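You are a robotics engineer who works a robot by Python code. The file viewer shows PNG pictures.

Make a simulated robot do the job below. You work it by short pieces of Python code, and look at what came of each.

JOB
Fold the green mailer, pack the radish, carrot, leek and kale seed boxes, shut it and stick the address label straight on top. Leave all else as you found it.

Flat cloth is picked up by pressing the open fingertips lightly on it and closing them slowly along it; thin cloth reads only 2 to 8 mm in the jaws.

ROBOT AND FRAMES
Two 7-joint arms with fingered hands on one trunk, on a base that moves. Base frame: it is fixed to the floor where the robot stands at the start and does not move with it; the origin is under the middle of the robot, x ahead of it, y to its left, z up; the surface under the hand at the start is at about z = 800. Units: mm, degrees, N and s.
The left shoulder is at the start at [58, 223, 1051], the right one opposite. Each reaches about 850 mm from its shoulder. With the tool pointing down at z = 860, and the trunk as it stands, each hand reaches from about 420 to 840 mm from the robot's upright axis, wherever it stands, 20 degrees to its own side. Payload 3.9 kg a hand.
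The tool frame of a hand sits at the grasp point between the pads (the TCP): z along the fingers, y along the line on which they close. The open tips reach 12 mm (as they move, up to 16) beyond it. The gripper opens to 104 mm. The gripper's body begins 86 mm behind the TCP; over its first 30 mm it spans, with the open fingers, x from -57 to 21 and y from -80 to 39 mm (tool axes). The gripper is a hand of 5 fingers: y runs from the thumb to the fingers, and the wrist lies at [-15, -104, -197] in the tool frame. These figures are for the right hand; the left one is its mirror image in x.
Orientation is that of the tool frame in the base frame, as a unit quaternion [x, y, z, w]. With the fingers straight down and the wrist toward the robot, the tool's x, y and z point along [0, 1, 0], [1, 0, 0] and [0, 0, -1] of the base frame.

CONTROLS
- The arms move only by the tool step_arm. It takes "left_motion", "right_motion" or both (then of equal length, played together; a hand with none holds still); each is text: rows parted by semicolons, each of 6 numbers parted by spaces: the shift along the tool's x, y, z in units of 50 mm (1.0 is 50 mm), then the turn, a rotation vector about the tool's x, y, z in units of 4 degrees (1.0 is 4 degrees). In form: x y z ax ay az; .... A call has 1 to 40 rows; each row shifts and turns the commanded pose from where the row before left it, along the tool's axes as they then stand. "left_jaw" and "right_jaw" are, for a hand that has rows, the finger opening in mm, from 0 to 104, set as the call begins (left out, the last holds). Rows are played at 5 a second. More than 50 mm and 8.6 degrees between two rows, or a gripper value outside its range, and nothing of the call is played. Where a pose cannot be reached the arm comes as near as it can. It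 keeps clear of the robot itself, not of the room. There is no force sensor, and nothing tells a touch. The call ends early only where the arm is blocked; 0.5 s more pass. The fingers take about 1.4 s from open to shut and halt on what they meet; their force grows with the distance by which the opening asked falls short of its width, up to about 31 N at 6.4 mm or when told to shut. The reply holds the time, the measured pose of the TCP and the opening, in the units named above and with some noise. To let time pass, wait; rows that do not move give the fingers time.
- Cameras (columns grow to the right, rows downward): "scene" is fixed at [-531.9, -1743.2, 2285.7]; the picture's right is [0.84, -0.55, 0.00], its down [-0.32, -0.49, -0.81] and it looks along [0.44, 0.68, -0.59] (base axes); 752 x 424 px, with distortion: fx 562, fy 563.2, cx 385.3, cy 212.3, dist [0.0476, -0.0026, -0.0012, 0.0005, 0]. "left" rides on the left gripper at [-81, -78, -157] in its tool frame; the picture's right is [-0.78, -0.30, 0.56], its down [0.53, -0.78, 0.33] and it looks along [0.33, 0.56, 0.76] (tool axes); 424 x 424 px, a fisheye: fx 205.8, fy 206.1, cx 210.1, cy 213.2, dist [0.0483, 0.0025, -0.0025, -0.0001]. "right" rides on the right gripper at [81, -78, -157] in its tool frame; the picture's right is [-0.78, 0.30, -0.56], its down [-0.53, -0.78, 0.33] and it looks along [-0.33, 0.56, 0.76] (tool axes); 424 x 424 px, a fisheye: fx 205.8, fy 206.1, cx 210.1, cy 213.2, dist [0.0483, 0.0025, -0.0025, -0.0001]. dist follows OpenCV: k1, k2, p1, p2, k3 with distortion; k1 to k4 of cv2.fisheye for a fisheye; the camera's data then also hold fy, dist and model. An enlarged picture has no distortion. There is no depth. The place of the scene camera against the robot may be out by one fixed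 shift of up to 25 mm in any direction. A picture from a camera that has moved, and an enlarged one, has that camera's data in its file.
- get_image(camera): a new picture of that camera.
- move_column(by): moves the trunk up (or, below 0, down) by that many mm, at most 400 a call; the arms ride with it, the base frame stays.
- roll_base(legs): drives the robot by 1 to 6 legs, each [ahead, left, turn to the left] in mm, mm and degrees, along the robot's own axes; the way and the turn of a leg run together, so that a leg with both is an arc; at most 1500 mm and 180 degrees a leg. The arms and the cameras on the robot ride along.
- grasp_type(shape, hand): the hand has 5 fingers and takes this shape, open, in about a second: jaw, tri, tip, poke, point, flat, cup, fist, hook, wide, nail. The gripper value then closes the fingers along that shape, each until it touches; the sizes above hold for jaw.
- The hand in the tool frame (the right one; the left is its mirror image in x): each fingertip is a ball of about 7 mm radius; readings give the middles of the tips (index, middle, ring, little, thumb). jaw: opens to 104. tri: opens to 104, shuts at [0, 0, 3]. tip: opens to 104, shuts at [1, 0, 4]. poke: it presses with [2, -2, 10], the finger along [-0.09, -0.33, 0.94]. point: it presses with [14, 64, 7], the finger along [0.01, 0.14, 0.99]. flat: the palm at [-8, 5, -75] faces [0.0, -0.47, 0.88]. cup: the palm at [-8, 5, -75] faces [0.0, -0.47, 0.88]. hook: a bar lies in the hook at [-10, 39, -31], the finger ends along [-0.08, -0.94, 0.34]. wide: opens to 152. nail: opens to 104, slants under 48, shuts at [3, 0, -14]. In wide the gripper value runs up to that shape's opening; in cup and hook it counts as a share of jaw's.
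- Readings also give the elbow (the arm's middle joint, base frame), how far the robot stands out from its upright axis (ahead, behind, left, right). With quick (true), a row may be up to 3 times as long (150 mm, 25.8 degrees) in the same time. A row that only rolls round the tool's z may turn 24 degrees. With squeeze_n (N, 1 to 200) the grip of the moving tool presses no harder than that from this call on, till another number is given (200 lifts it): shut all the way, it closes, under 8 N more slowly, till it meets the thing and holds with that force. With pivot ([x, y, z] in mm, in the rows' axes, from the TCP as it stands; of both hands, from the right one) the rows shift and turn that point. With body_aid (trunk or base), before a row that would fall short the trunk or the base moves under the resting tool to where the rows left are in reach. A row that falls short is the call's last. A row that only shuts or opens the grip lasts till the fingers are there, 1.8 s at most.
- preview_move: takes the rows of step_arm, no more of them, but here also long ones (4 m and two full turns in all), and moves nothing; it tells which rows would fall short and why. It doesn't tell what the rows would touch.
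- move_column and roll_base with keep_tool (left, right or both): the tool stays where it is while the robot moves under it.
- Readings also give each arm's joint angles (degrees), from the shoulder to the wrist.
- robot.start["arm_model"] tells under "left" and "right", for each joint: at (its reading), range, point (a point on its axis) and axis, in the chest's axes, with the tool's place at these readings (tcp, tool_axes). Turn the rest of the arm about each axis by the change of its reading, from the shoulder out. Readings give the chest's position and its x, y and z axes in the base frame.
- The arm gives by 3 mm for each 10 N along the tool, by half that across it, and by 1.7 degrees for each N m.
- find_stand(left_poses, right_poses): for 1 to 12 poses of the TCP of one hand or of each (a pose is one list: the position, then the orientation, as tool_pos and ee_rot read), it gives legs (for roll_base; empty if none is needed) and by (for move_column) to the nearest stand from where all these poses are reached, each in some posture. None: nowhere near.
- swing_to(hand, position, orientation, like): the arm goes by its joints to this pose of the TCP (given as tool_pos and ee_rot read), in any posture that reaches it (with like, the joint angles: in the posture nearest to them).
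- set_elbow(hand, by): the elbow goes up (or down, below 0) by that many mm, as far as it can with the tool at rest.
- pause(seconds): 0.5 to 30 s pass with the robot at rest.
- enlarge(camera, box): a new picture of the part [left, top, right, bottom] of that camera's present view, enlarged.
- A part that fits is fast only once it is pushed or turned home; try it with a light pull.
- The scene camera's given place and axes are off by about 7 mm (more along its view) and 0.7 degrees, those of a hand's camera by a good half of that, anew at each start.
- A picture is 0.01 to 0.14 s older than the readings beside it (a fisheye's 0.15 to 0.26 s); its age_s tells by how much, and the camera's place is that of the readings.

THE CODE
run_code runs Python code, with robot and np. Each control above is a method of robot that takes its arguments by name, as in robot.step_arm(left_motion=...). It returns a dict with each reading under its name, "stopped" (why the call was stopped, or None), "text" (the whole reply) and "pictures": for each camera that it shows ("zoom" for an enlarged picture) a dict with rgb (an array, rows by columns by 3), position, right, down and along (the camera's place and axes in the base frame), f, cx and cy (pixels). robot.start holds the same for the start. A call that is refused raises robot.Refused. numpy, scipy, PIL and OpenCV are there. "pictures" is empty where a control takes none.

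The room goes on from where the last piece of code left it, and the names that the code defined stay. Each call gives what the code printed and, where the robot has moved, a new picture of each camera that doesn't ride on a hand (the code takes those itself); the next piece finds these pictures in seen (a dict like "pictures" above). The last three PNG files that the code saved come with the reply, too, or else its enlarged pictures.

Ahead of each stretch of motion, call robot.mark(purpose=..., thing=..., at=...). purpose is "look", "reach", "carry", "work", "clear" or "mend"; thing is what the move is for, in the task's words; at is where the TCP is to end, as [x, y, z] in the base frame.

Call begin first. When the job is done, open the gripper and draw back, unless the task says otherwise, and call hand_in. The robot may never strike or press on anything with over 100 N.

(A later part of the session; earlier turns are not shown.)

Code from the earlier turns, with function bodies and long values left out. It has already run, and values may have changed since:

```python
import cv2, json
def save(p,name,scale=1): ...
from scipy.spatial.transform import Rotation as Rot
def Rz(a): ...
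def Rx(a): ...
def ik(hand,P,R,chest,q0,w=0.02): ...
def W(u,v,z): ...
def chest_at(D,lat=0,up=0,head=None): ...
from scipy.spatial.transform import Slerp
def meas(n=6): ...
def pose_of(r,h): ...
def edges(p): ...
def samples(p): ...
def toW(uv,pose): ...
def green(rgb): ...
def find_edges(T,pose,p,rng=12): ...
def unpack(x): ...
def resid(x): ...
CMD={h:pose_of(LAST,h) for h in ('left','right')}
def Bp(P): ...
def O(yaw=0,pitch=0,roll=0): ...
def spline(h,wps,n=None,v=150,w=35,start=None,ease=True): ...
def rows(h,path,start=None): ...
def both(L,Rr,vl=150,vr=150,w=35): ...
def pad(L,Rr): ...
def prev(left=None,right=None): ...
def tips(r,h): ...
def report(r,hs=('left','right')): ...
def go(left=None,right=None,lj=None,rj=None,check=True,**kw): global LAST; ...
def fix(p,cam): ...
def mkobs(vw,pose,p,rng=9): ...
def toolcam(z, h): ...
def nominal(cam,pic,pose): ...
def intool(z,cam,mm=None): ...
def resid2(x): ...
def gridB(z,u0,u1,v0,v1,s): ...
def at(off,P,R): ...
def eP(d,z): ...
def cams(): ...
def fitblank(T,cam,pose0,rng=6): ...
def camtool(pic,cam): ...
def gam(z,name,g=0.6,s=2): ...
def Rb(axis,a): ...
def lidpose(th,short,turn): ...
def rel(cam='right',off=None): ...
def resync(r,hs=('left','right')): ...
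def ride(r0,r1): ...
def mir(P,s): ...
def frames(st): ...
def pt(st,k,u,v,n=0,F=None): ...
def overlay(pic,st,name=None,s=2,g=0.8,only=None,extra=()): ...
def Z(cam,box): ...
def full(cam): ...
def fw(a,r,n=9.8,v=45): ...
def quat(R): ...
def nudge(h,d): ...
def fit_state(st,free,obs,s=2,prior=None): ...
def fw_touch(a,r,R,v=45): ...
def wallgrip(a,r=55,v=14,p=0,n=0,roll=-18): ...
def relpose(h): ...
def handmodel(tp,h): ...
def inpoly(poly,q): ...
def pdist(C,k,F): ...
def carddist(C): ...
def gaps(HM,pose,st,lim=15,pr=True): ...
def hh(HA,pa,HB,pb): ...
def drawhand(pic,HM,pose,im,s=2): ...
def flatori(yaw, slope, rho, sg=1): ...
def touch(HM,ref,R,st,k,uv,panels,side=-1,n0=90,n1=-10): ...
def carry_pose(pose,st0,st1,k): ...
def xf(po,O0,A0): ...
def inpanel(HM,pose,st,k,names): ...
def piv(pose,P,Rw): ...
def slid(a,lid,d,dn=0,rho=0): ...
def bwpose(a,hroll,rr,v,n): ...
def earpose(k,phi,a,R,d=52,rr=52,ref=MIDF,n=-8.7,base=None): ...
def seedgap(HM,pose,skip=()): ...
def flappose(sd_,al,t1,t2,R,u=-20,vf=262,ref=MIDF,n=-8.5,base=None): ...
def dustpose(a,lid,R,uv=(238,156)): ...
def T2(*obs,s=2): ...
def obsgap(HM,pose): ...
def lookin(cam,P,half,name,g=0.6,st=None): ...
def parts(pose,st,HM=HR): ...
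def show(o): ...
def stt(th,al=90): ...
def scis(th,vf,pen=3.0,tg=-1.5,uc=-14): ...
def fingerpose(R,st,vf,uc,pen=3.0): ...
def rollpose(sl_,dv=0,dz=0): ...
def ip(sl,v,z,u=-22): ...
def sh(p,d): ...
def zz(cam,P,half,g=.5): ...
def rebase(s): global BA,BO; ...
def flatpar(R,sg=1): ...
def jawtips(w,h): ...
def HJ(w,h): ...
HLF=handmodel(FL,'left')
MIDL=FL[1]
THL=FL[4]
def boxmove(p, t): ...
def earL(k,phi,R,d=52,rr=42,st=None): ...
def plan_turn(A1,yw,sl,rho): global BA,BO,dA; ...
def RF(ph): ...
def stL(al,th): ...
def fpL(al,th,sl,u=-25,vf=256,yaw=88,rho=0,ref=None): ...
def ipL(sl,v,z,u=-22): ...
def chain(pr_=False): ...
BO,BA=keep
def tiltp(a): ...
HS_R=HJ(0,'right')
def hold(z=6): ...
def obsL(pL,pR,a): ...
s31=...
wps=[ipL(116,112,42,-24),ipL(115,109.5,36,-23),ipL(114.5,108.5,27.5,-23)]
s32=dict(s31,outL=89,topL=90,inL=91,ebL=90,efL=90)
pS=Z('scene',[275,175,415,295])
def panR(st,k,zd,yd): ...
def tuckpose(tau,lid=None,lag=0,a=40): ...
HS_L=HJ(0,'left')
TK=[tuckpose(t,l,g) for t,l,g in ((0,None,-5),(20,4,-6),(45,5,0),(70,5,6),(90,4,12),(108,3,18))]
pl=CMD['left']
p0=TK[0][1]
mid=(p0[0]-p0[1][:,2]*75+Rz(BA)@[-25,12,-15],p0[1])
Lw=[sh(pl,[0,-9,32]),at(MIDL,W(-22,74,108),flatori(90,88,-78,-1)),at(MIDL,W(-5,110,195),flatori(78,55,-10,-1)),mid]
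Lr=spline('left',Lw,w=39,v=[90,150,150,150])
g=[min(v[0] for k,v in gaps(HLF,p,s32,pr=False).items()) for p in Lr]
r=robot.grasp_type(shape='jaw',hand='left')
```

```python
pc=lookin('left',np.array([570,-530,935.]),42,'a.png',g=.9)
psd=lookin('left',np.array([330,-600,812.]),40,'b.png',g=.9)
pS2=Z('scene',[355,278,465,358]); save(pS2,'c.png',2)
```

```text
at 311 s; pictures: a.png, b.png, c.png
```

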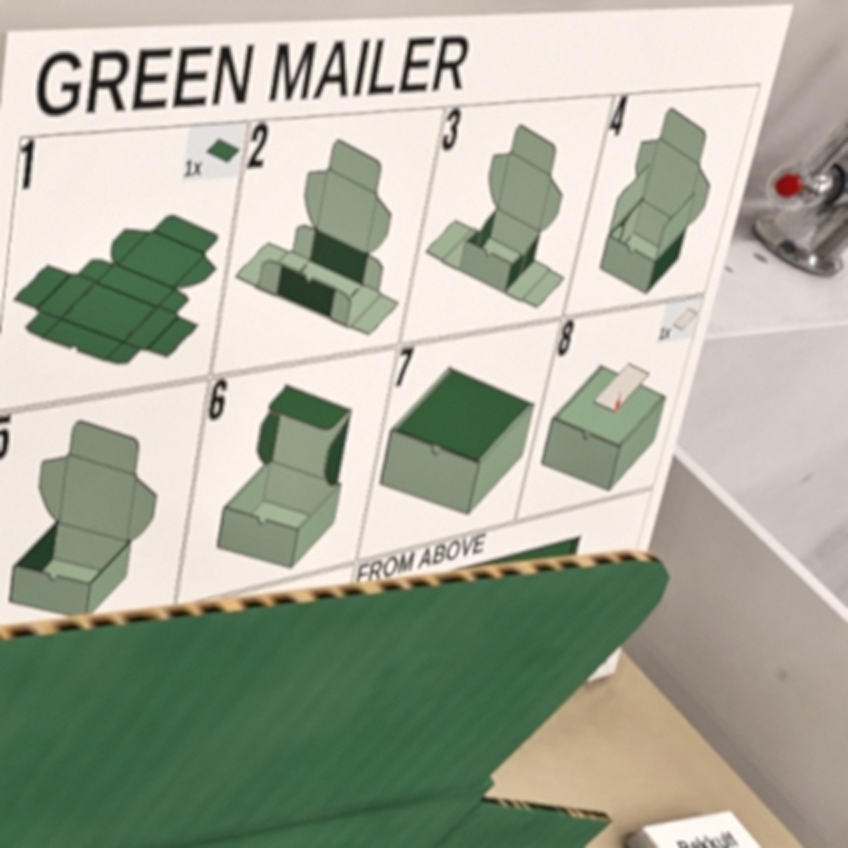

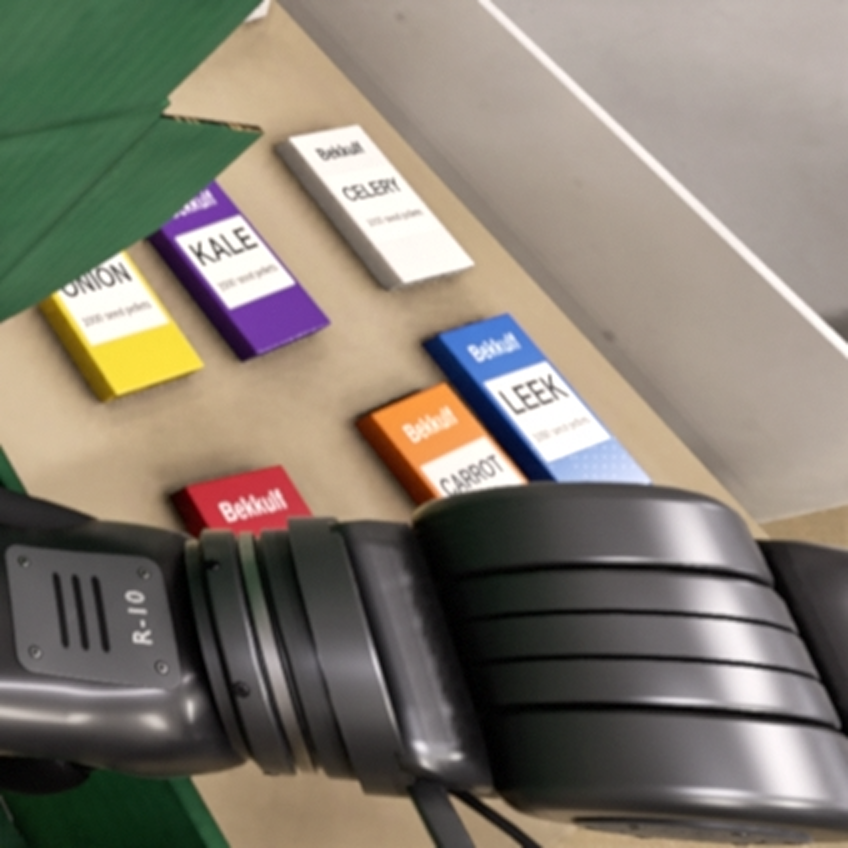

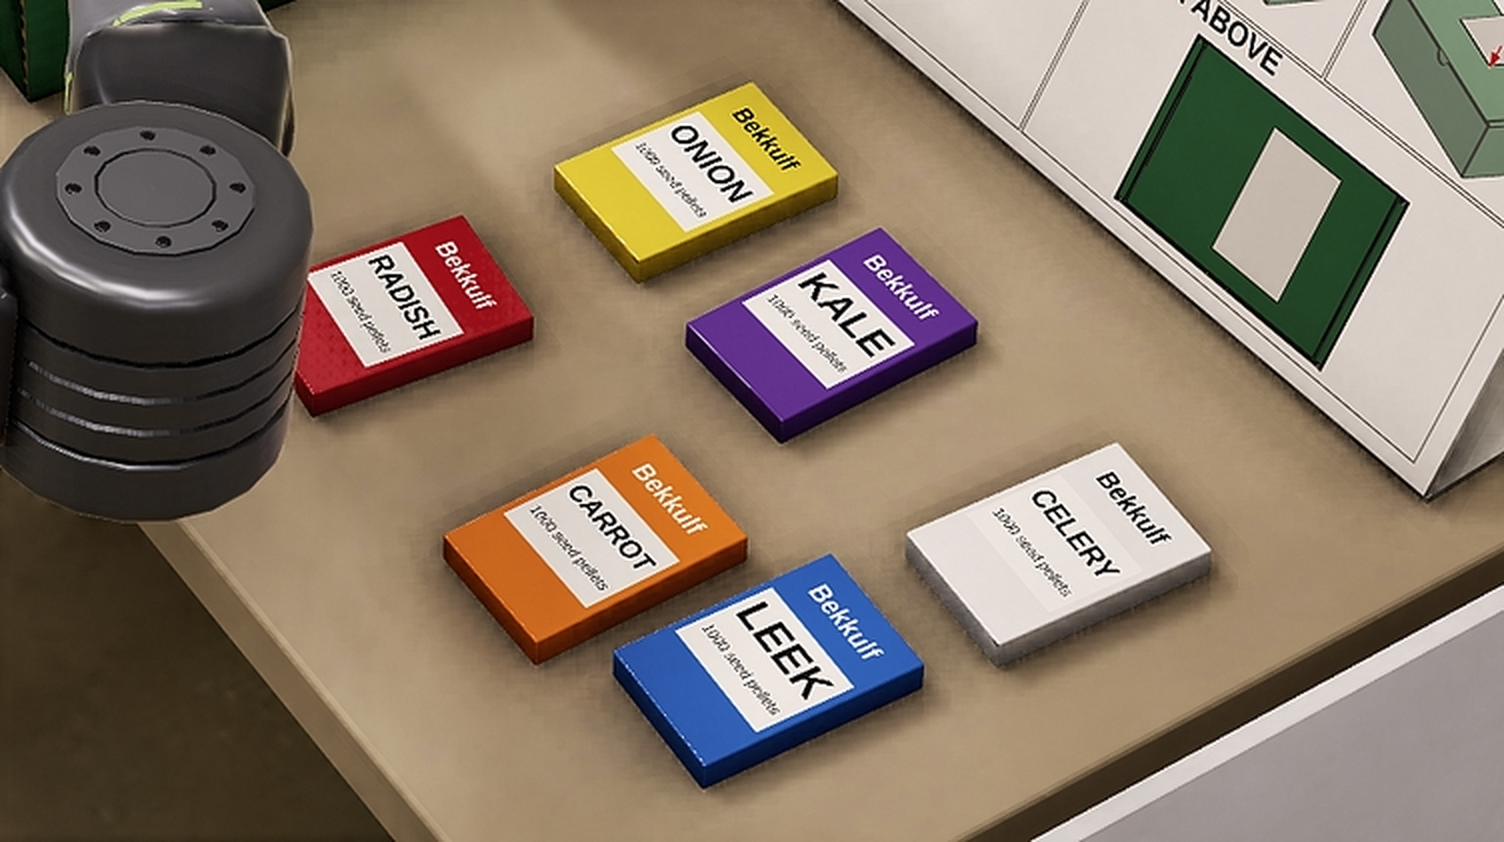

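```python
Hh=cv2.getPerspectiveTransform(np.float32([(1200,35),(1410,203),(1322,370),(1117,197)]),np.float32([(79,120),(79,-120),(-79,-120),(-79,120)]))
print('label on card (u,v):',cv2.perspectiveTransform(np.float32([[(1276,127),(1340,180),(1279,302),(1213,247)]]),Hh).round())
tg=sh(p0,[1.5,-1,-0.5])
Lr=spline('left',[(tg[0]-tg[1][:,2]*32,tg[1]),tg],v=[70,55]); Lr+=[Lr[-1]]*6
robot.mark(purpose="reach",thing="green mailer tuck flap",at=list(tg[0]))
r=go(Lr,None,lj=0,squeeze_n=22)
r=robot.pause(seconds=0.5); report(r,('left',))
pL=lookin('left',W(90,80,270),60,'a.png',st=s32)
```

```text
label on card (u,v): [[[ 58.  18.]
  [ 57. -56.]
  [-58. -58.]
  [-58.  18.]]]
15 rows: every row is in reach
t 314.9 stopped: None
left B [ 96.9  82.4 284.9] err [-2.1  2.4  3.3] [-0.  -0.1  0.4] w 7.4 idx [101.   75.5 286.1] thumb [ 81.7  79.7 282.7] q [113  42 -85  87 100 -44  61] elb [  89.  223. 1116.]
    tips [[-5.3, 4.0, 4.6], [10.6, 7.7, 3.9], [27.5, 9.6, 0.5], [43.4, 43.3, -11.3], [-0.4, -15.3, 3.1]]
right B [ -4.3 -42.3  14.3] err [ 3.5  4.6 11.8] [ 1.2 -0.9 -0.3] w 0.2 idx [ -9.  -35.9  10.4] thumb [ -1.6 -38.   15.9] q [ 92  42 -91 107  76 -42  10] elb [  95. -635. 1023.]
    tips [[7.2, 2.7, 4.2], [-9.7, 6.3, 4.0], [-27.6, 2.9, 0.2], [-42.8, 4.6, -12.1], [-0.2, 5.2, -1.0]]
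t 315.5 stopped: None
left B [ 96.8  82.3 284.7] err [-2.2  2.3  3.1] [-0.  -0.1  0.4] w 1.3 idx [100.9  75.4 285.9] thumb [ 86.3  80.3 282.6] q [113  42 -85  87 100 -44  61] elb [  89.  223. 1116.]
    tips [[-5.3, 4.0, 4.6], [11.0, 3.5, 4.4], [27.9, 2.0, 1.3], [43.4, 43.3, -11.3], [0.1, -10.6, 2.6]]
at 316 s; pictures: scene, a.png
```

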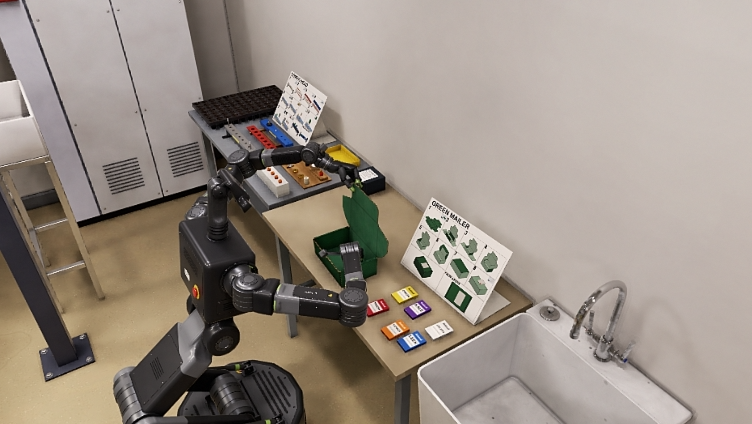

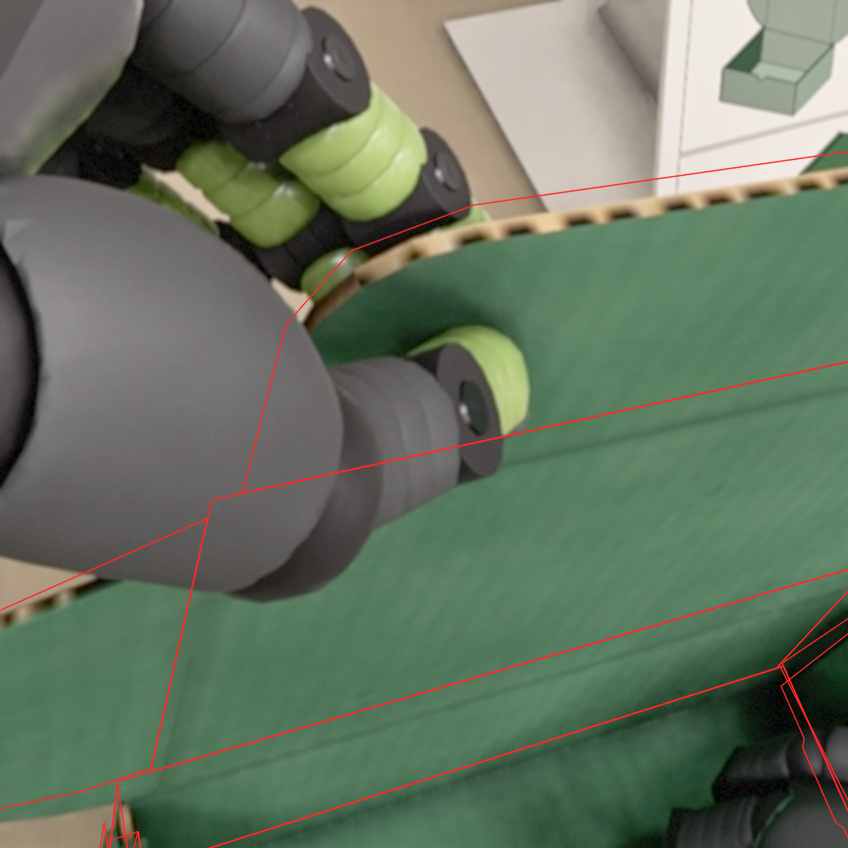

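```python
TK=[tuckpose(t,l,g) for t,l,g in ((18,4,-8),(42,4.5,-4),(68,5,3),(90,4.5,9),(108,4,14))]
Lr=spline('left',[sh(p,[1,-1,0]) for s_,p in TK],v=80,w=34)
robot.mark(purpose="work",thing="green mailer tuck flap",at=list(Lr[-1][0]))
r=go(Lr,None); st=TK[-1][0]
pS=Z('scene',[275,175,415,295]); overlay(pS,st,'c.png',g=.7)
pL=lookin('left',W(60,60,220),90,'a.png',st=st)
```

```text
16 rows: every row is in reach
t 319.1 stopped: None
left B [ 40.9  82.5 226.2] err [-4.   2.5  7.4] [ 0.4 -1.4  0.9] w 0.0 idx [ 37.   74.7 229.5] thumb [ 41.   79.9 217.7] q [ 36  22 -19 102 -28  26  74] elb [ -5. 135. 784.]
    tips [[-7.9, 3.6, 3.5], [10.0, 5.6, 3.6], [27.1, 5.3, 2.0], [42.8, 40.5, -12.2], [-2.0, -8.5, 1.8]]
right B [ -4.6 -42.6  14.3] err [ 3.2  4.3 11.8] [ 1.2 -1.  -0.4] w 0.2 idx [ -9.8 -37.   11.2] thumb [ -1.9 -38.3  15.9] q [ 93  43 -91 107  76 -43  10] elb [  98. -635. 1020.]
    tips [[7.3, 1.9, 3.3], [-9.7, 6.3, 4.0], [-27.6, 2.9, 0.2], [-42.8, 4.6, -12.1], [-0.2, 5.2, -1.0]]
at 319 s; pictures: scene, c.png, a.png
```

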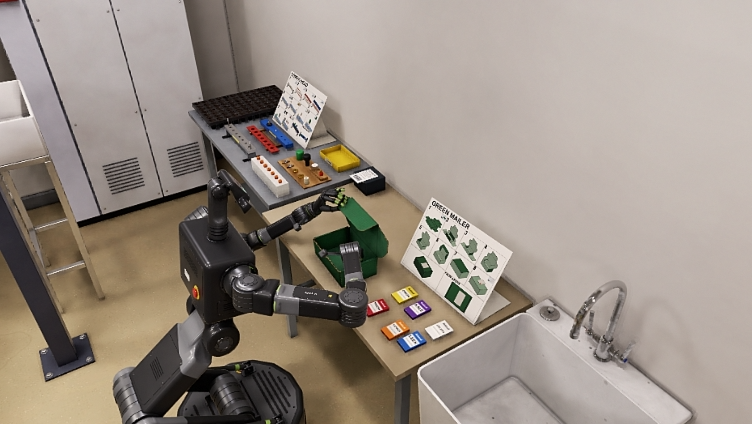

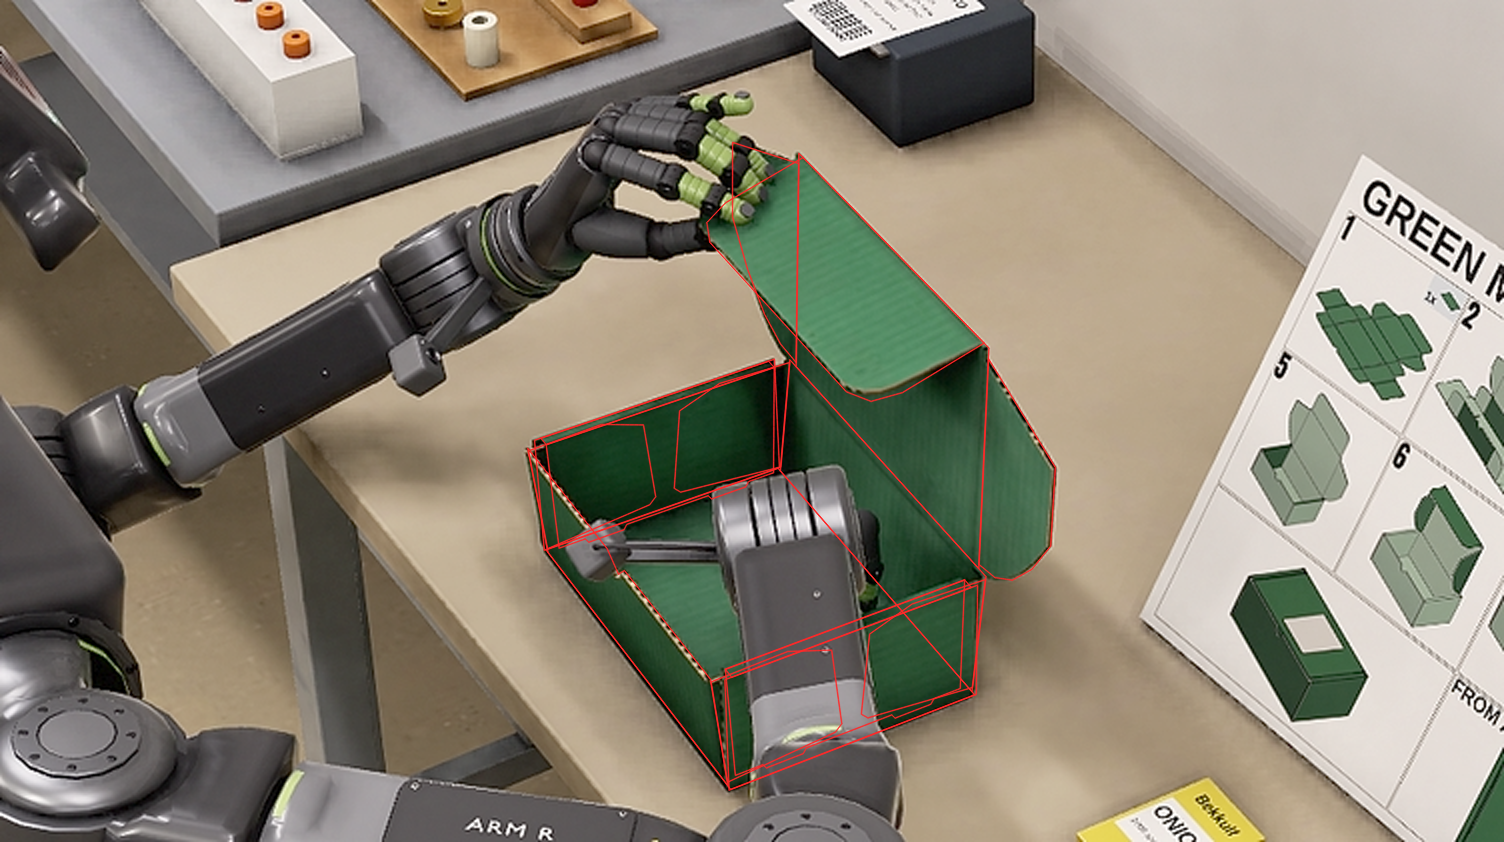

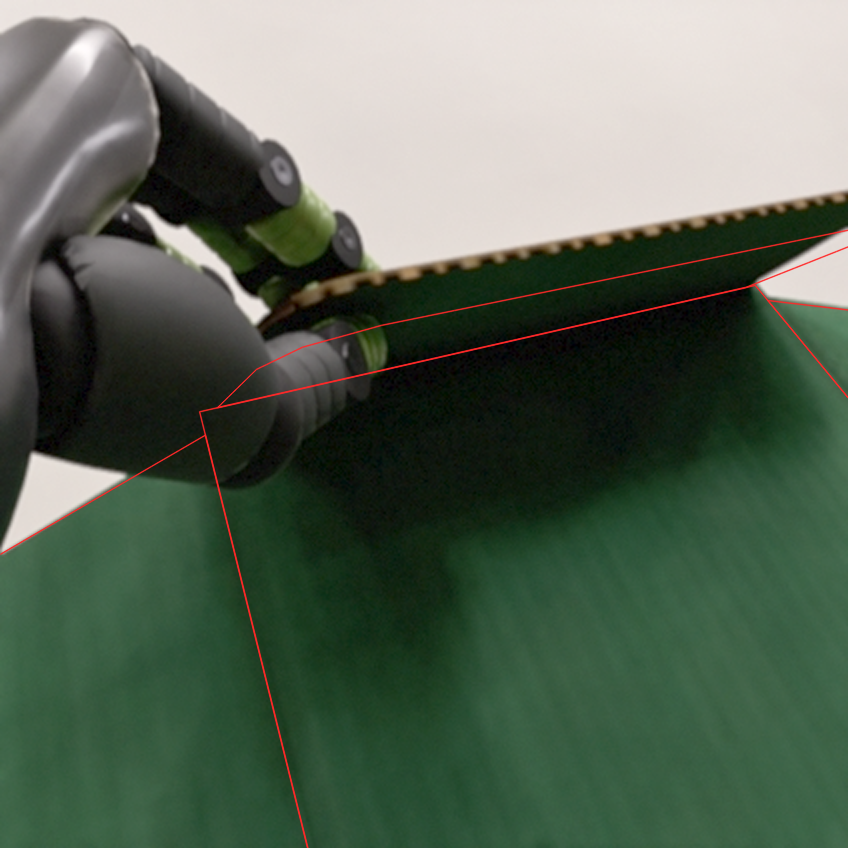

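```python
s33=dict(s32,tuck=52)
IDXSL=jawtips(0,'left')[0]
def dustp(side,phi,beta,R,HM,ref,h=84,d=50,base=None):
    sv=1 if side=='L' else -1; st=dict(base or s33); st['dust'+side]=phi; st['lid']=90-st['back']+beta
    return st,touch(HM,ref,R,st,'dust'+side,(158+h,sv*(107.7+d)),['dust'+side],side=-1,n0=60)
PB=((0,-3),(15,6),(32,12),(50,13),(68,11),(85,7),(98,3),(110,-1))
def RDl(ph): return O(np.interp(ph,[0,60,110],[-22,-22,-30]),0,-50)
DL=[dustp('L',ph,b,RDl(ph),HS_L,IDXSL) for ph,b in PB]
for st,p in DL:
    print(st['dustL'],Bp(p[0]+p[1]@IDXSL).round(),hh(HS_R,pose_of(r,'right'),HS_L,p)); gaps(HS_L,p,st,16)
bk=[tuckpose(t,4,g)[1] for t,g in ((85,10),(62,6))]
w1=bk+[(bk[-1][0]-bk[-1][1][:,2]*48,tuckpose(45,4,0)[1][1])]
d0=DL[0][1]; t0=Bp(d0[0]); 
w2=[(W(70,195,245),Slerp([0,1],Rot.from_matrix([w1[-1][1],d0[1]]))(0.55).as_matrix()),(W(t0[0]+16,205,t0[2]+25),d0[1]),sh(d0,[9,0,0])]
L1=spline('left',w1,v=100,w=38); L2=spline('left',w2,v=130,w=38,start=L1[-1])
for p in L1[-4:]: gaps(HJ(22,'left'),p,s33,14)
for p in L2: gaps(HS_L,p,s33,18)
prev(L1[::2]+L2[::2]+[p for s_,p in DL],None)
```

```text
0 [121. 158. 165.] (206, 'middle1', 'index3')
    dustL -0 thumb2[247, 182, -10]
15 [ 84. 161. 167.] (195, 'middle1', 'index3')
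    dustL -0 thumb3[245, 178, -10]
32 [ 55. 158. 162.] (181, 'index1', 'index3')
    dustL -0 thumb3[241, 173, -9]
50 [ 36. 147. 157.] (165, 'index1', 'index3')
    dustL -0 thumb3[241, 174, -9]
68 [ 28. 134. 157.] (152, 'index1', 'index3')
    dustL -0 index3[242, 158, -9]
85 [ 27. 121. 160.] (141, 'index1', 'index3')
    dustL -0 index3[242, 158, -9]
98 [ 31. 109. 164.] (133, 'index1', 'index3')
    lid 8 middle1[246, 124, 9], dustL -0 index3[242, 158, -8]
110 [ 36. 101. 167.] (130, 'index1', 'index3')
    lid 1 middle1[249, 115, 9], dustL -0 middle1[249, 114, -10]
    tuck -1 index3[364, 75, -8]
    tuck 0 middle3[359, 96, -9]
    tuck 4 index3[385, 104, -6]
    tuck 12 index3[390, 111, -4]
    tuck 18 index3[388, 119, 6]
    
    
    
    
    
    
    
    
    
    dustL 14 thumb2[247, 180, -25]
19 rows: every row is in reach
at 319 s; pictures: scene
```

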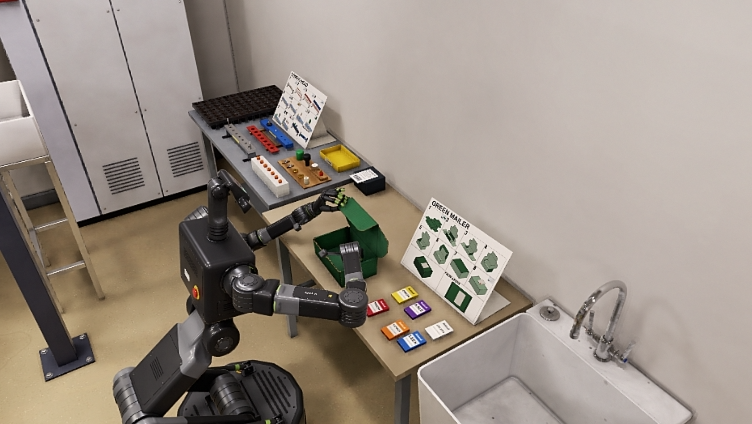

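```python
def RDl(ph): return O(np.interp(ph,[0,60,110],[-20,-8,6]),0,-50)
DL=[dustp('L',ph,b,RDl(ph),HS_L,IDXSL) for ph,b in PB]
for st,p in DL[-3:]: gaps(HS_L,p,st,16)
bk=[tuckpose(t,4,g)[1] for t,g in ((82,10),(56,6))]
w1=bk+[(bk[-1][0]-bk[-1][1][:,2]*48+[0,0,6],tuckpose(36,4,0)[1][1])]
d0=DL[0][1]; t0=Bp(d0[0])
L1=spline('left',w1,v=100,w=38)
robot.mark(purpose="clear",thing="green mailer tuck flap",at=list(L1[-1][0]))
r=go(L1,None,lj=28,squeeze_n=200)
w2=[(W(75,195,245),Slerp([0,1],Rot.from_matrix([w1[-1][1],d0[1]]))(0.55).as_matrix()),(W(t0[0]+14,203,t0[2]+25),d0[1]),sh(d0,[9,0,0])]
L2=spline('left',w2,v=130,w=38)
robot.mark(purpose="reach",thing="green mailer left dust flap",at=list(L2[-1][0]))
r=go(L2,None,lj=0)
pS=Z('scene',[275,175,415,295]); overlay(pS,s33,'c.png',g=.7)
pL=lookin('left',W(80,120,170),90,'a.png',st=s33)
```

```text
dustL -0 index3[242, 158, -9]
    dustL -0 index3[242, 158, -8]
    dustL -0 index3[242, 158, -8]
11 rows: every row is in reach
t 322.6 stopped: None
left B [ 27.2 118.6 289.3] err [-1.7  0.8  0.6] [ 0.  -0.3  0.8] w 27.9 idx [ 44.2 111.2 303.2] thumb [ 10.2 116.5 275. ] q [112  63 -90 117  48 -19  91] elb [   4.  301. 1084.]
    tips [[-6.5, 21.8, 4.5], [11.3, 21.5, 3.7], [26.3, 21.9, 0.0], [43.7, 23.6, -11.4], [0.6, -22.1, 3.0]]
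right B [ -4.5 -42.6  14.2] err [ 3.3  4.3 11.7] [ 1.2 -0.9 -0.3] w 0.2 idx [ -9.7 -37.   11.1] thumb [ -1.8 -38.3  15.8] q [ 93  43 -91 107  76 -43  10] elb [  96. -636. 1021.]
    tips [[7.3, 1.9, 3.3], [-9.7, 6.3, 4.0], [-27.6, 2.9, 0.2], [-42.8, 4.6, -12.1], [-0.2, 5.2, -1.0]]
11 rows: every row is in reach
t 326.4 stopped: None
left B [125.7 168.8 163.8] err [-1.3  2.2  1.2] [-0.2 -0.2  0.6] w 0.2 idx [126.2 164.4 164.7] thumb [138.3 168.7 163.2] q [101  39 -86  57 138 -59   1] elb [ 109.  211. 1058.]
    tips [[-3.3, 1.9, 2.5], [11.5, 0.3, 3.6], [26.3, 3.0, -0.2], [42.4, 4.5, -12.7], [3.1, 11.9, -2.7]]
right B [ -4.5 -42.6  14.2] err [ 3.3  4.3 11.7] [ 1.2 -0.9 -0.3] w 0.2 idx [ -9.7 -37.   11.1] thumb [  0.1 -38.4  15.1] q [ 93  43 -91 107  76 -43  11] elb [  96. -636. 1021.]
    tips [[7.3, 1.9, 3.3], [-9.7, 6.3, 4.0], [-27.6, 2.9, 0.2], [-42.8, 4.6, -12.1], [-1.9, 5.9, -0.2]]
at 327 s; pictures: scene, c.png, a.png
```

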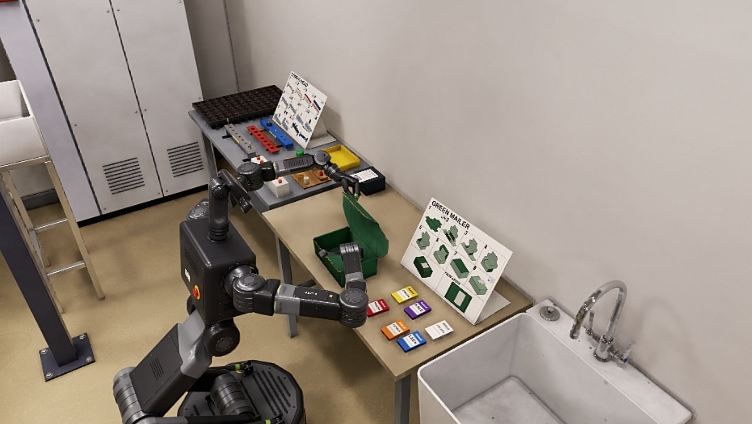

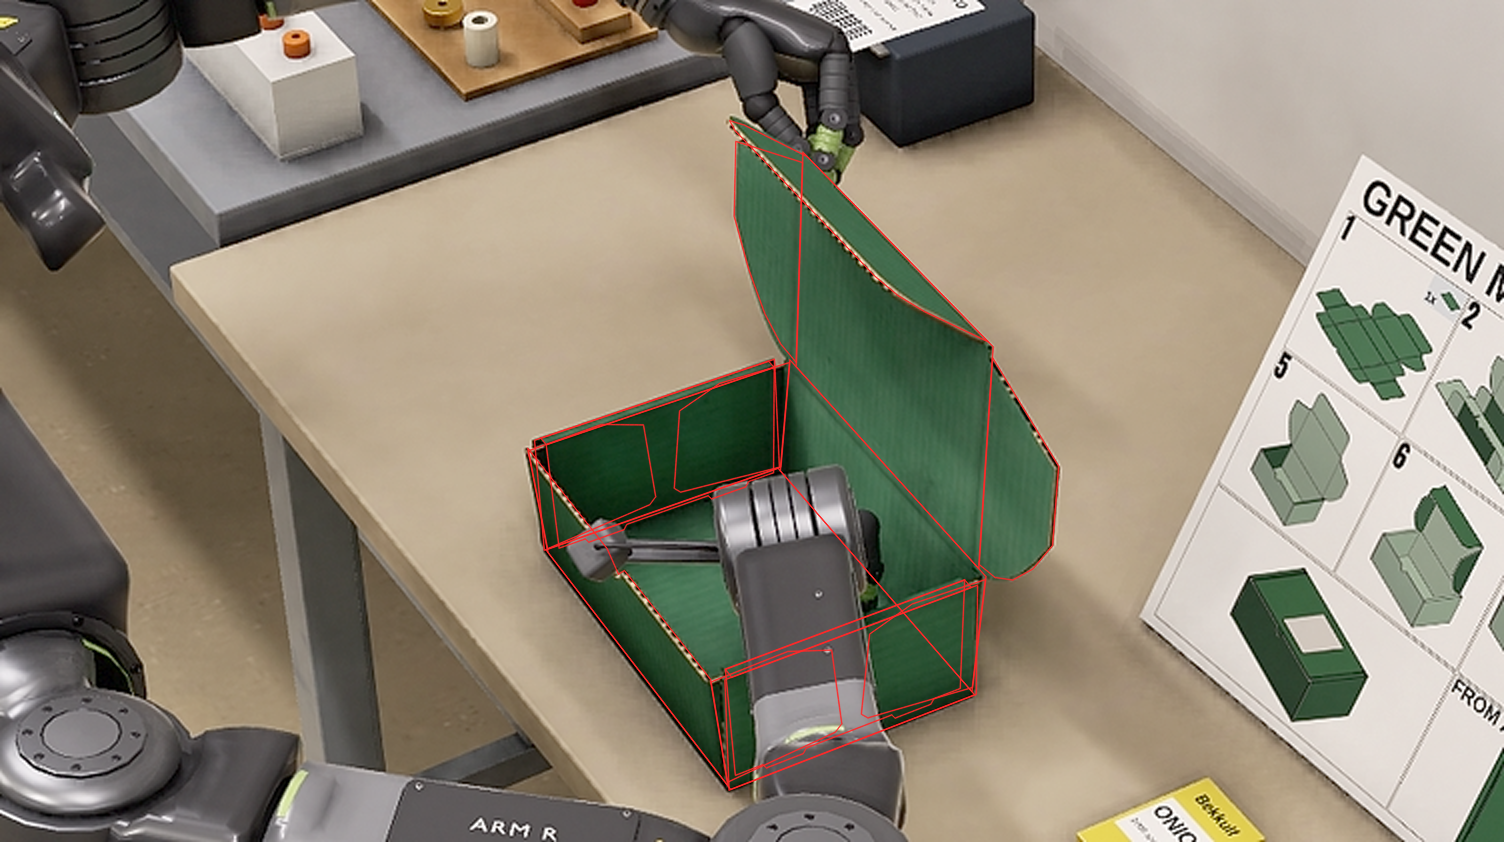

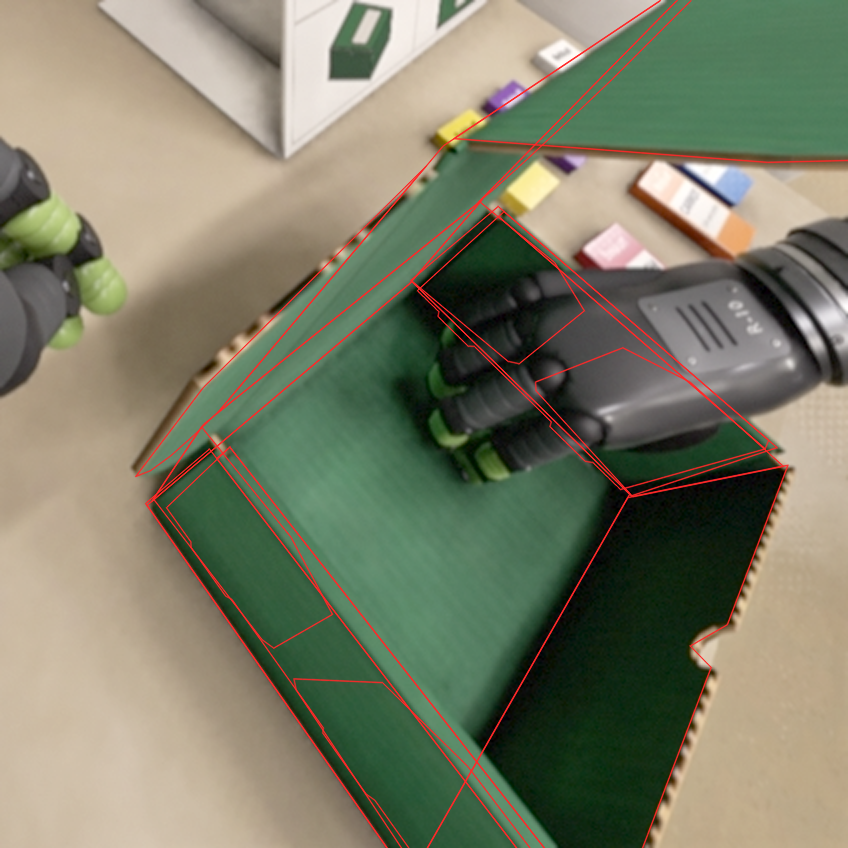

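```python
tl=np.array(r['left_fingertips']); HS_L=handmodel(tl,'left'); IDXSL=tl[0]
DL=[dustp('L',ph,b,RDl(ph),HS_L,IDXSL) for ph,b in PB]
for st,p in DL:
    print(st['dustL'],Bp(p[0]+p[1]@IDXSL).round(),round(min(v[0] for k,v in gaps(HS_R,pose_of(r,'right'),st,pr=False).items() if k in('tuck','lid','dustR')))); gaps(HS_L,p,st,10)
Lr=spline('left',[sh(p,[1,-2,-1]) for s_,p in DL],v=75,w=30)
robot.mark(purpose="work",thing="green mailer left dust flap",at=list(Lr[-1][0]))
r=go(Lr,None); st=DL[-1][0]
pS=Z('scene',[275,175,415,295]); overlay(pS,st,'c.png',g=.7)
pL=lookin('left',W(50,90,150),90,'a.png',st=st)
```

```text
0 [104. 158. 166.] 33
    dustL -0 thumb2[256, 183, -11]
15 [ 72. 158. 165.] 31
    dustL -0 index3[242, 158, -8]
32 [ 50. 155. 161.] 29
    dustL -0 index3[242, 158, -8]
50 [ 35. 146. 157.] 28
    dustL -0 index3[242, 158, -9]
68 [ 28. 134. 157.] 29
    dustL -0 index3[242, 158, -9]
85 [ 27. 121. 160.] 31
    dustL -0 index3[242, 158, -9]
98 [ 31. 109. 164.] 32
    dustL -0 index3[242, 158, -8]
110 [ 38.  99. 167.] 33
    dustL -0 index3[242, 158, -8]
13 rows: every row is in reach
t 329.8 stopped: None
left B [ 35.  102.9 164.7] err [-1.2  2.5 -0.6] [ 0.2 -0.2  0.4] w 0.2 idx [ 36.7  97.1 168.1] thumb [ 46.9 108.5 166.7] q [ 122   53 -113  111   74  -25   94] elb [  38.  272. 1124.]
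    tips [[-6.4, 1.0, 2.3], [9.6, -4.6, 0.2], [26.3, 3.0, -0.2], [42.4, 4.5, -12.7], [1.3, 12.4, -4.5]]
right B [ -5.3 -42.   14.4] err [ 2.5  4.9 11.9] [ 1.1 -0.9 -0.2] w 0.2 idx [-10.1 -37.8  11.7] thumb [ -0.8 -37.9  15.3] q [ 93  43 -92 107  76 -43  10] elb [  95. -636. 1023.]
    tips [[6.3, 1.0, 2.8], [-9.8, 6.5, 4.2], [-27.6, 2.9, 0.2], [-42.8, 4.6, -12.1], [-1.9, 5.9, -0.2]]
at 330 s; pictures: scene, c.png, a.png
```

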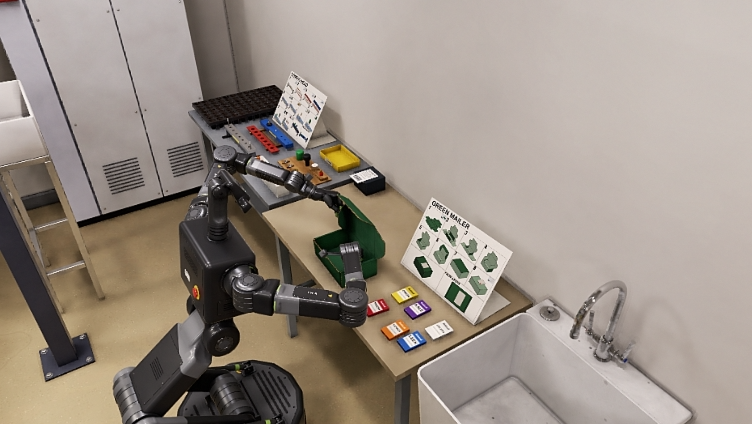

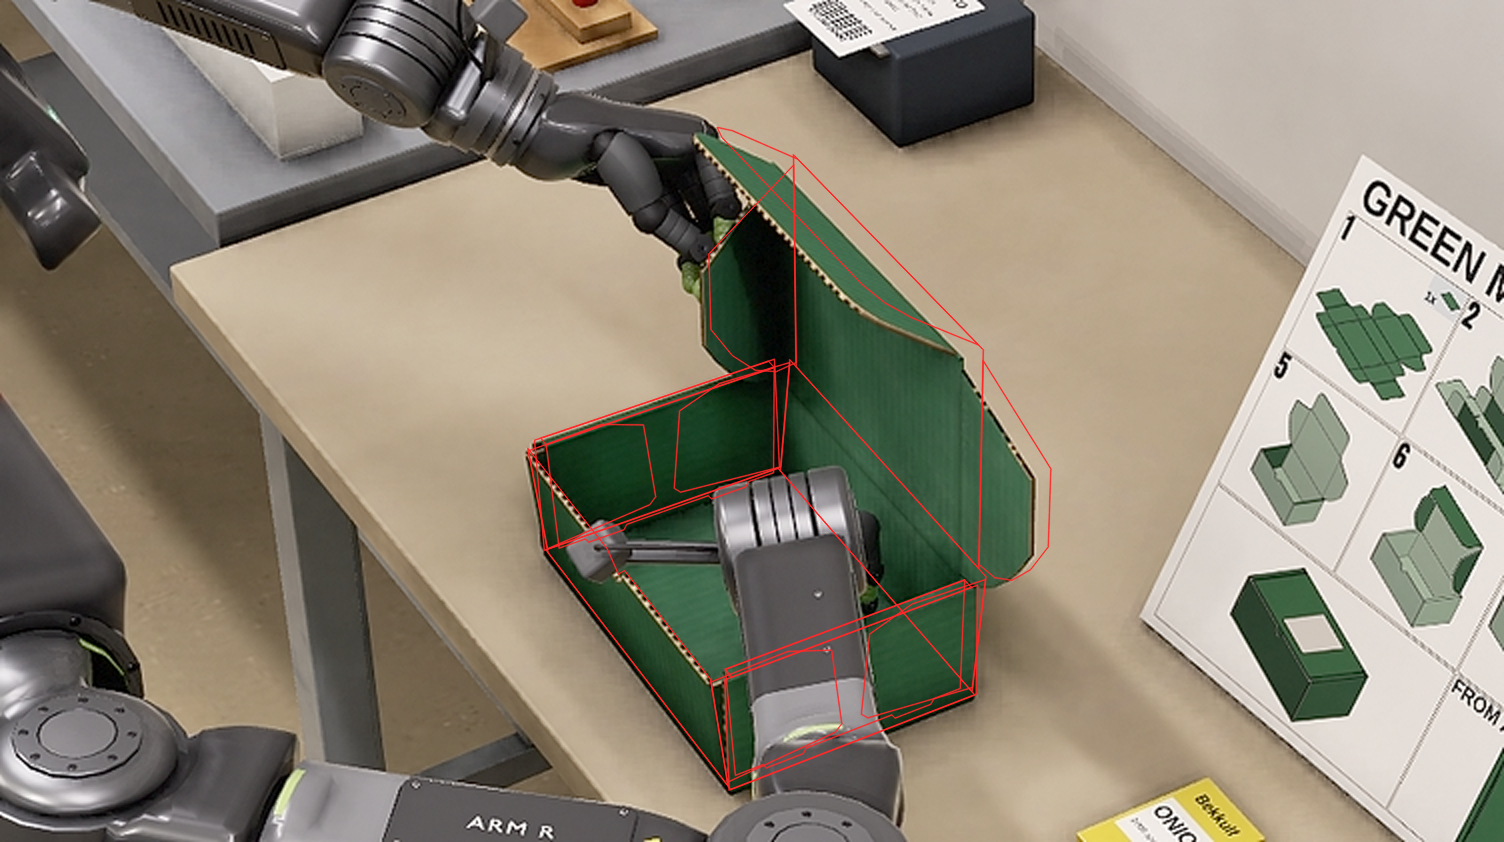

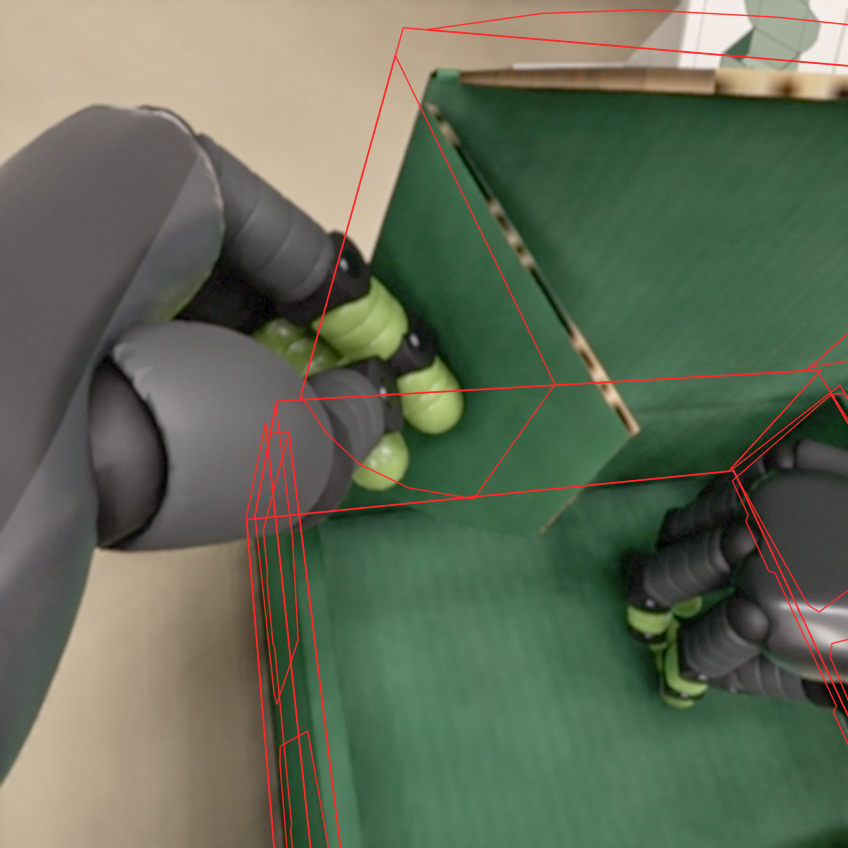

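```python
s34=dict(s33,dustL=60,lid=8)
tr=np.array(r['right_fingertips']); HS_R=handmodel(tr,'right'); IDXSR=tr[0]
def RDr(ph): return O(-np.interp(ph,[0,60,110],[-20,-8,6]),0,50)
PB2=((0,-1),(15,6),(32,12),(50,13),(68,11),(85,8),(97,6),(106,4))
DR=[dustp('R',ph,b,RDr(ph),HS_R,IDXSR,base=s34) for ph,b in PB2]
def holdL(z=4): return (W(-18,14,z),O(-42,5))
pl,pr=CMD['left'],CMD['right']; d0=DR[0][1]; t0=Bp(d0[0]); print(t0)
Lw=[sh(pl,[-3,24,0]),sh(pl,[-6,52,-2]),(W(-35,135,150),O(-12,2,-32)),(W(-32,50,112),O(-34,5,-6)),holdL(45),holdL()]
Lr=spline('left',Lw,v=[70,80,130,130,110,55],w=36)
Rw=[sh(pr,[-6,2,55]),(W(-32,-70,122),O(46,4,12)),(W(-5,-175,155),O(30,0,38)),(W(75,-218,172),d0[1]),(W(t0[0]+16,-203,t0[2]+3),d0[1]),sh(d0,[11,0,0])]
Rr=[pr]*4+spline('right',Rw,v=[110,140,150,150,110,70],w=36)
Lr,Rr=pad(Lr,Rr); print(len(Lr))
for i in range(4,len(Lr)):
    a=min((v[0],k,v[1]) for k,v in gaps(HS_L,Lr[i],s34,pr=False).items()); b=min((v[0],k,v[1]) for k,v in gaps(HS_R,Rr[i],s34,pr=False).items())
    print(i,'L %.0f %s %s'%a,'| R %.0f %s %s'%b,hh(HS_L,Lr[i],HS_R,Rr[i]))
print([round(min(v[0] for k,v in gaps(HS_L,holdL(14),st,pr=False).items() if k not in('base','table'))) for st,p in DR],[hh(HS_L,holdL(14),HS_R,p)[0] for st,p in DR])
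prev(Lr,Rr+[p for s_,p in DR])
```

```text
[ 103.56422524 -163.86293329  163.10632384]
25
4 L -1 dustL index3 | R -9 base middle3 (172, 'index3', 'index1')
5 L -2 dustL index3 | R -0 base middle3 (168, 'index3', 'index1')
6 L 0 dustL thumb3 | R 15 base middle3 (155, 'index3', 'index1')
7 L 11 dustL middle1 | R 32 inR thumb1 (142, 'index3', 'index1')
8 L 13 dustL middle1 | R 36 inR little3 (140, 'index3', 'index1')
9 L 6 dustL middle1 | R 32 inR little3 (145, 'index2', 'index1')
10 L -1 dustL ring1 | R 34 inR ring3 (144, 'index1', 'index1')
11 L 2 dustL palm | R 33 inR ring3 (143, 'index1', 'index1')
12 L 26 dustL palm | R 31 dustR palm (148, 'index1', 'index1')
13 L 39 inL little3 | R 27 dustR ring1 (158, 'index1', 'index2')
14 L 42 inL little3 | R 27 dustR middle1 (164, 'index1', 'index3')
15 L 38 front thumb1 | R 24 dustR middle1 (170, 'index1', 'index3')
16 L 34 front thumb1 | R 26 dustR middle2 (187, 'index1', 'index3')
17 L 21 base middle3 | R 27 dustR index3 (208, 'index1', 'index3')
18 L 9 base middle3 | R 23 dustR index3 (218, 'index1', 'index3')
19 L -0 base middle3 | R 30 dustR index3 (223, 'index1', 'index3')
20 L -6 base middle3 | R 28 dustR index3 (218, 'index1', 'index3')
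21 L -8 base middle3 | R 25 dustR index3 (209, 'index1', 'index3')
22 L -8 base index3 | R 19 dustR thumb2 (200, 'index1', 'index3')
23 L -8 base index3 | R 15 dustR thumb2 (194, 'index1', 'index3')
24 L -8 base index3 | R 14 dustR thumb2 (192, 'index1', 'index3')
[22, 22, 22, 22, 22, 22, 22, 22] [182, 168, 154, 141, 128, 117, 109, 105]
33 rows: every row is in reach
at 330 s; pictures: scene
```

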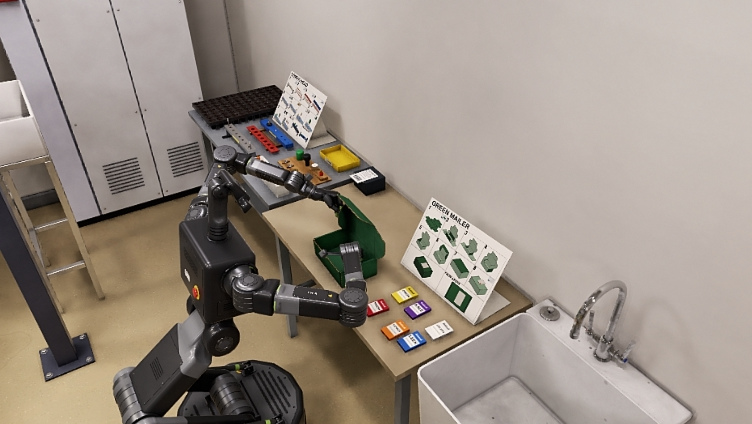

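```python
Lw=[sh(pl,[-3,26,0]),sh(pl,[-8,60,-2]),(W(-52,148,152),O(-4,2,-40)),(W(-45,55,116),O(-30,5,-10)),holdL(48),holdL()]
Lr=spline('left',Lw,v=[70,80,130,130,110,55],w=36)
Rr=[pr]*5+spline('right',Rw,v=[110,140,150,150,110,70],w=36)
Lr,Rr=pad(Lr,Rr)
g=[min(v[0] for k,v in gaps(HS_L,p,s34,pr=False).items() if k not in('base','table')) for p in Lr]; print(np.round(g)); assert min(g[8:])>9
robot.mark(purpose="reach",thing="green mailer right dust flap",at=list(Rr[-1][0]))
r=go(Lr,Rr)
pS=Z('scene',[275,175,415,295]); overlay(pS,s34,'c.png',g=.7)
pR=lookin('right',W(70,-100,160),100,'a.png',st=s34)
```

```text
[-10.  -9.  -8. -10.  -4.   7.   4.  24.  38.  36.  28.  19.  15.  21.
  36.  37.  40.  36.  33.  29.  25.  22.  20.  19.  19.  19.]
26 rows: every row is in reach
t 336.2 stopped: None
left B [-15.4  13.2  11.5] err [ 2.6 -0.8  7.5] [-0.1 -0.4  0.6] w 0.2 idx [-21.4  10.7  10.7] thumb [-2.9  4.6 19. ] q [ 115   28 -119  110   56  -35   60] elb [ 130.  157. 1126.]
    tips [[-5.8, -2.9, 0.5], [9.9, -5.5, -1.1], [26.3, 3.0, -0.2], [42.4, 4.5, -12.7], [1.9, 15.7, -6.1]]
right B [ 115.8 -164.9  162.5] err [ 1.2 -1.1 -0.6] [ 0.1 -0.4 -0.3] w 0.2 idx [ 114.6 -158.8  165.5] thumb [ 121.8 -164.3  161.2] q [ 94  49 -76  72 126 -55  12] elb [  73. -659. 1037.]
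    tips [[6.3, 1.0, 2.8], [-10.4, 7.2, 4.3], [-27.6, 2.9, 0.2], [-42.8, 4.6, -12.1], [-1.9, 5.9, -0.2]]
at 336 s; pictures: scene, c.png, a.png
```

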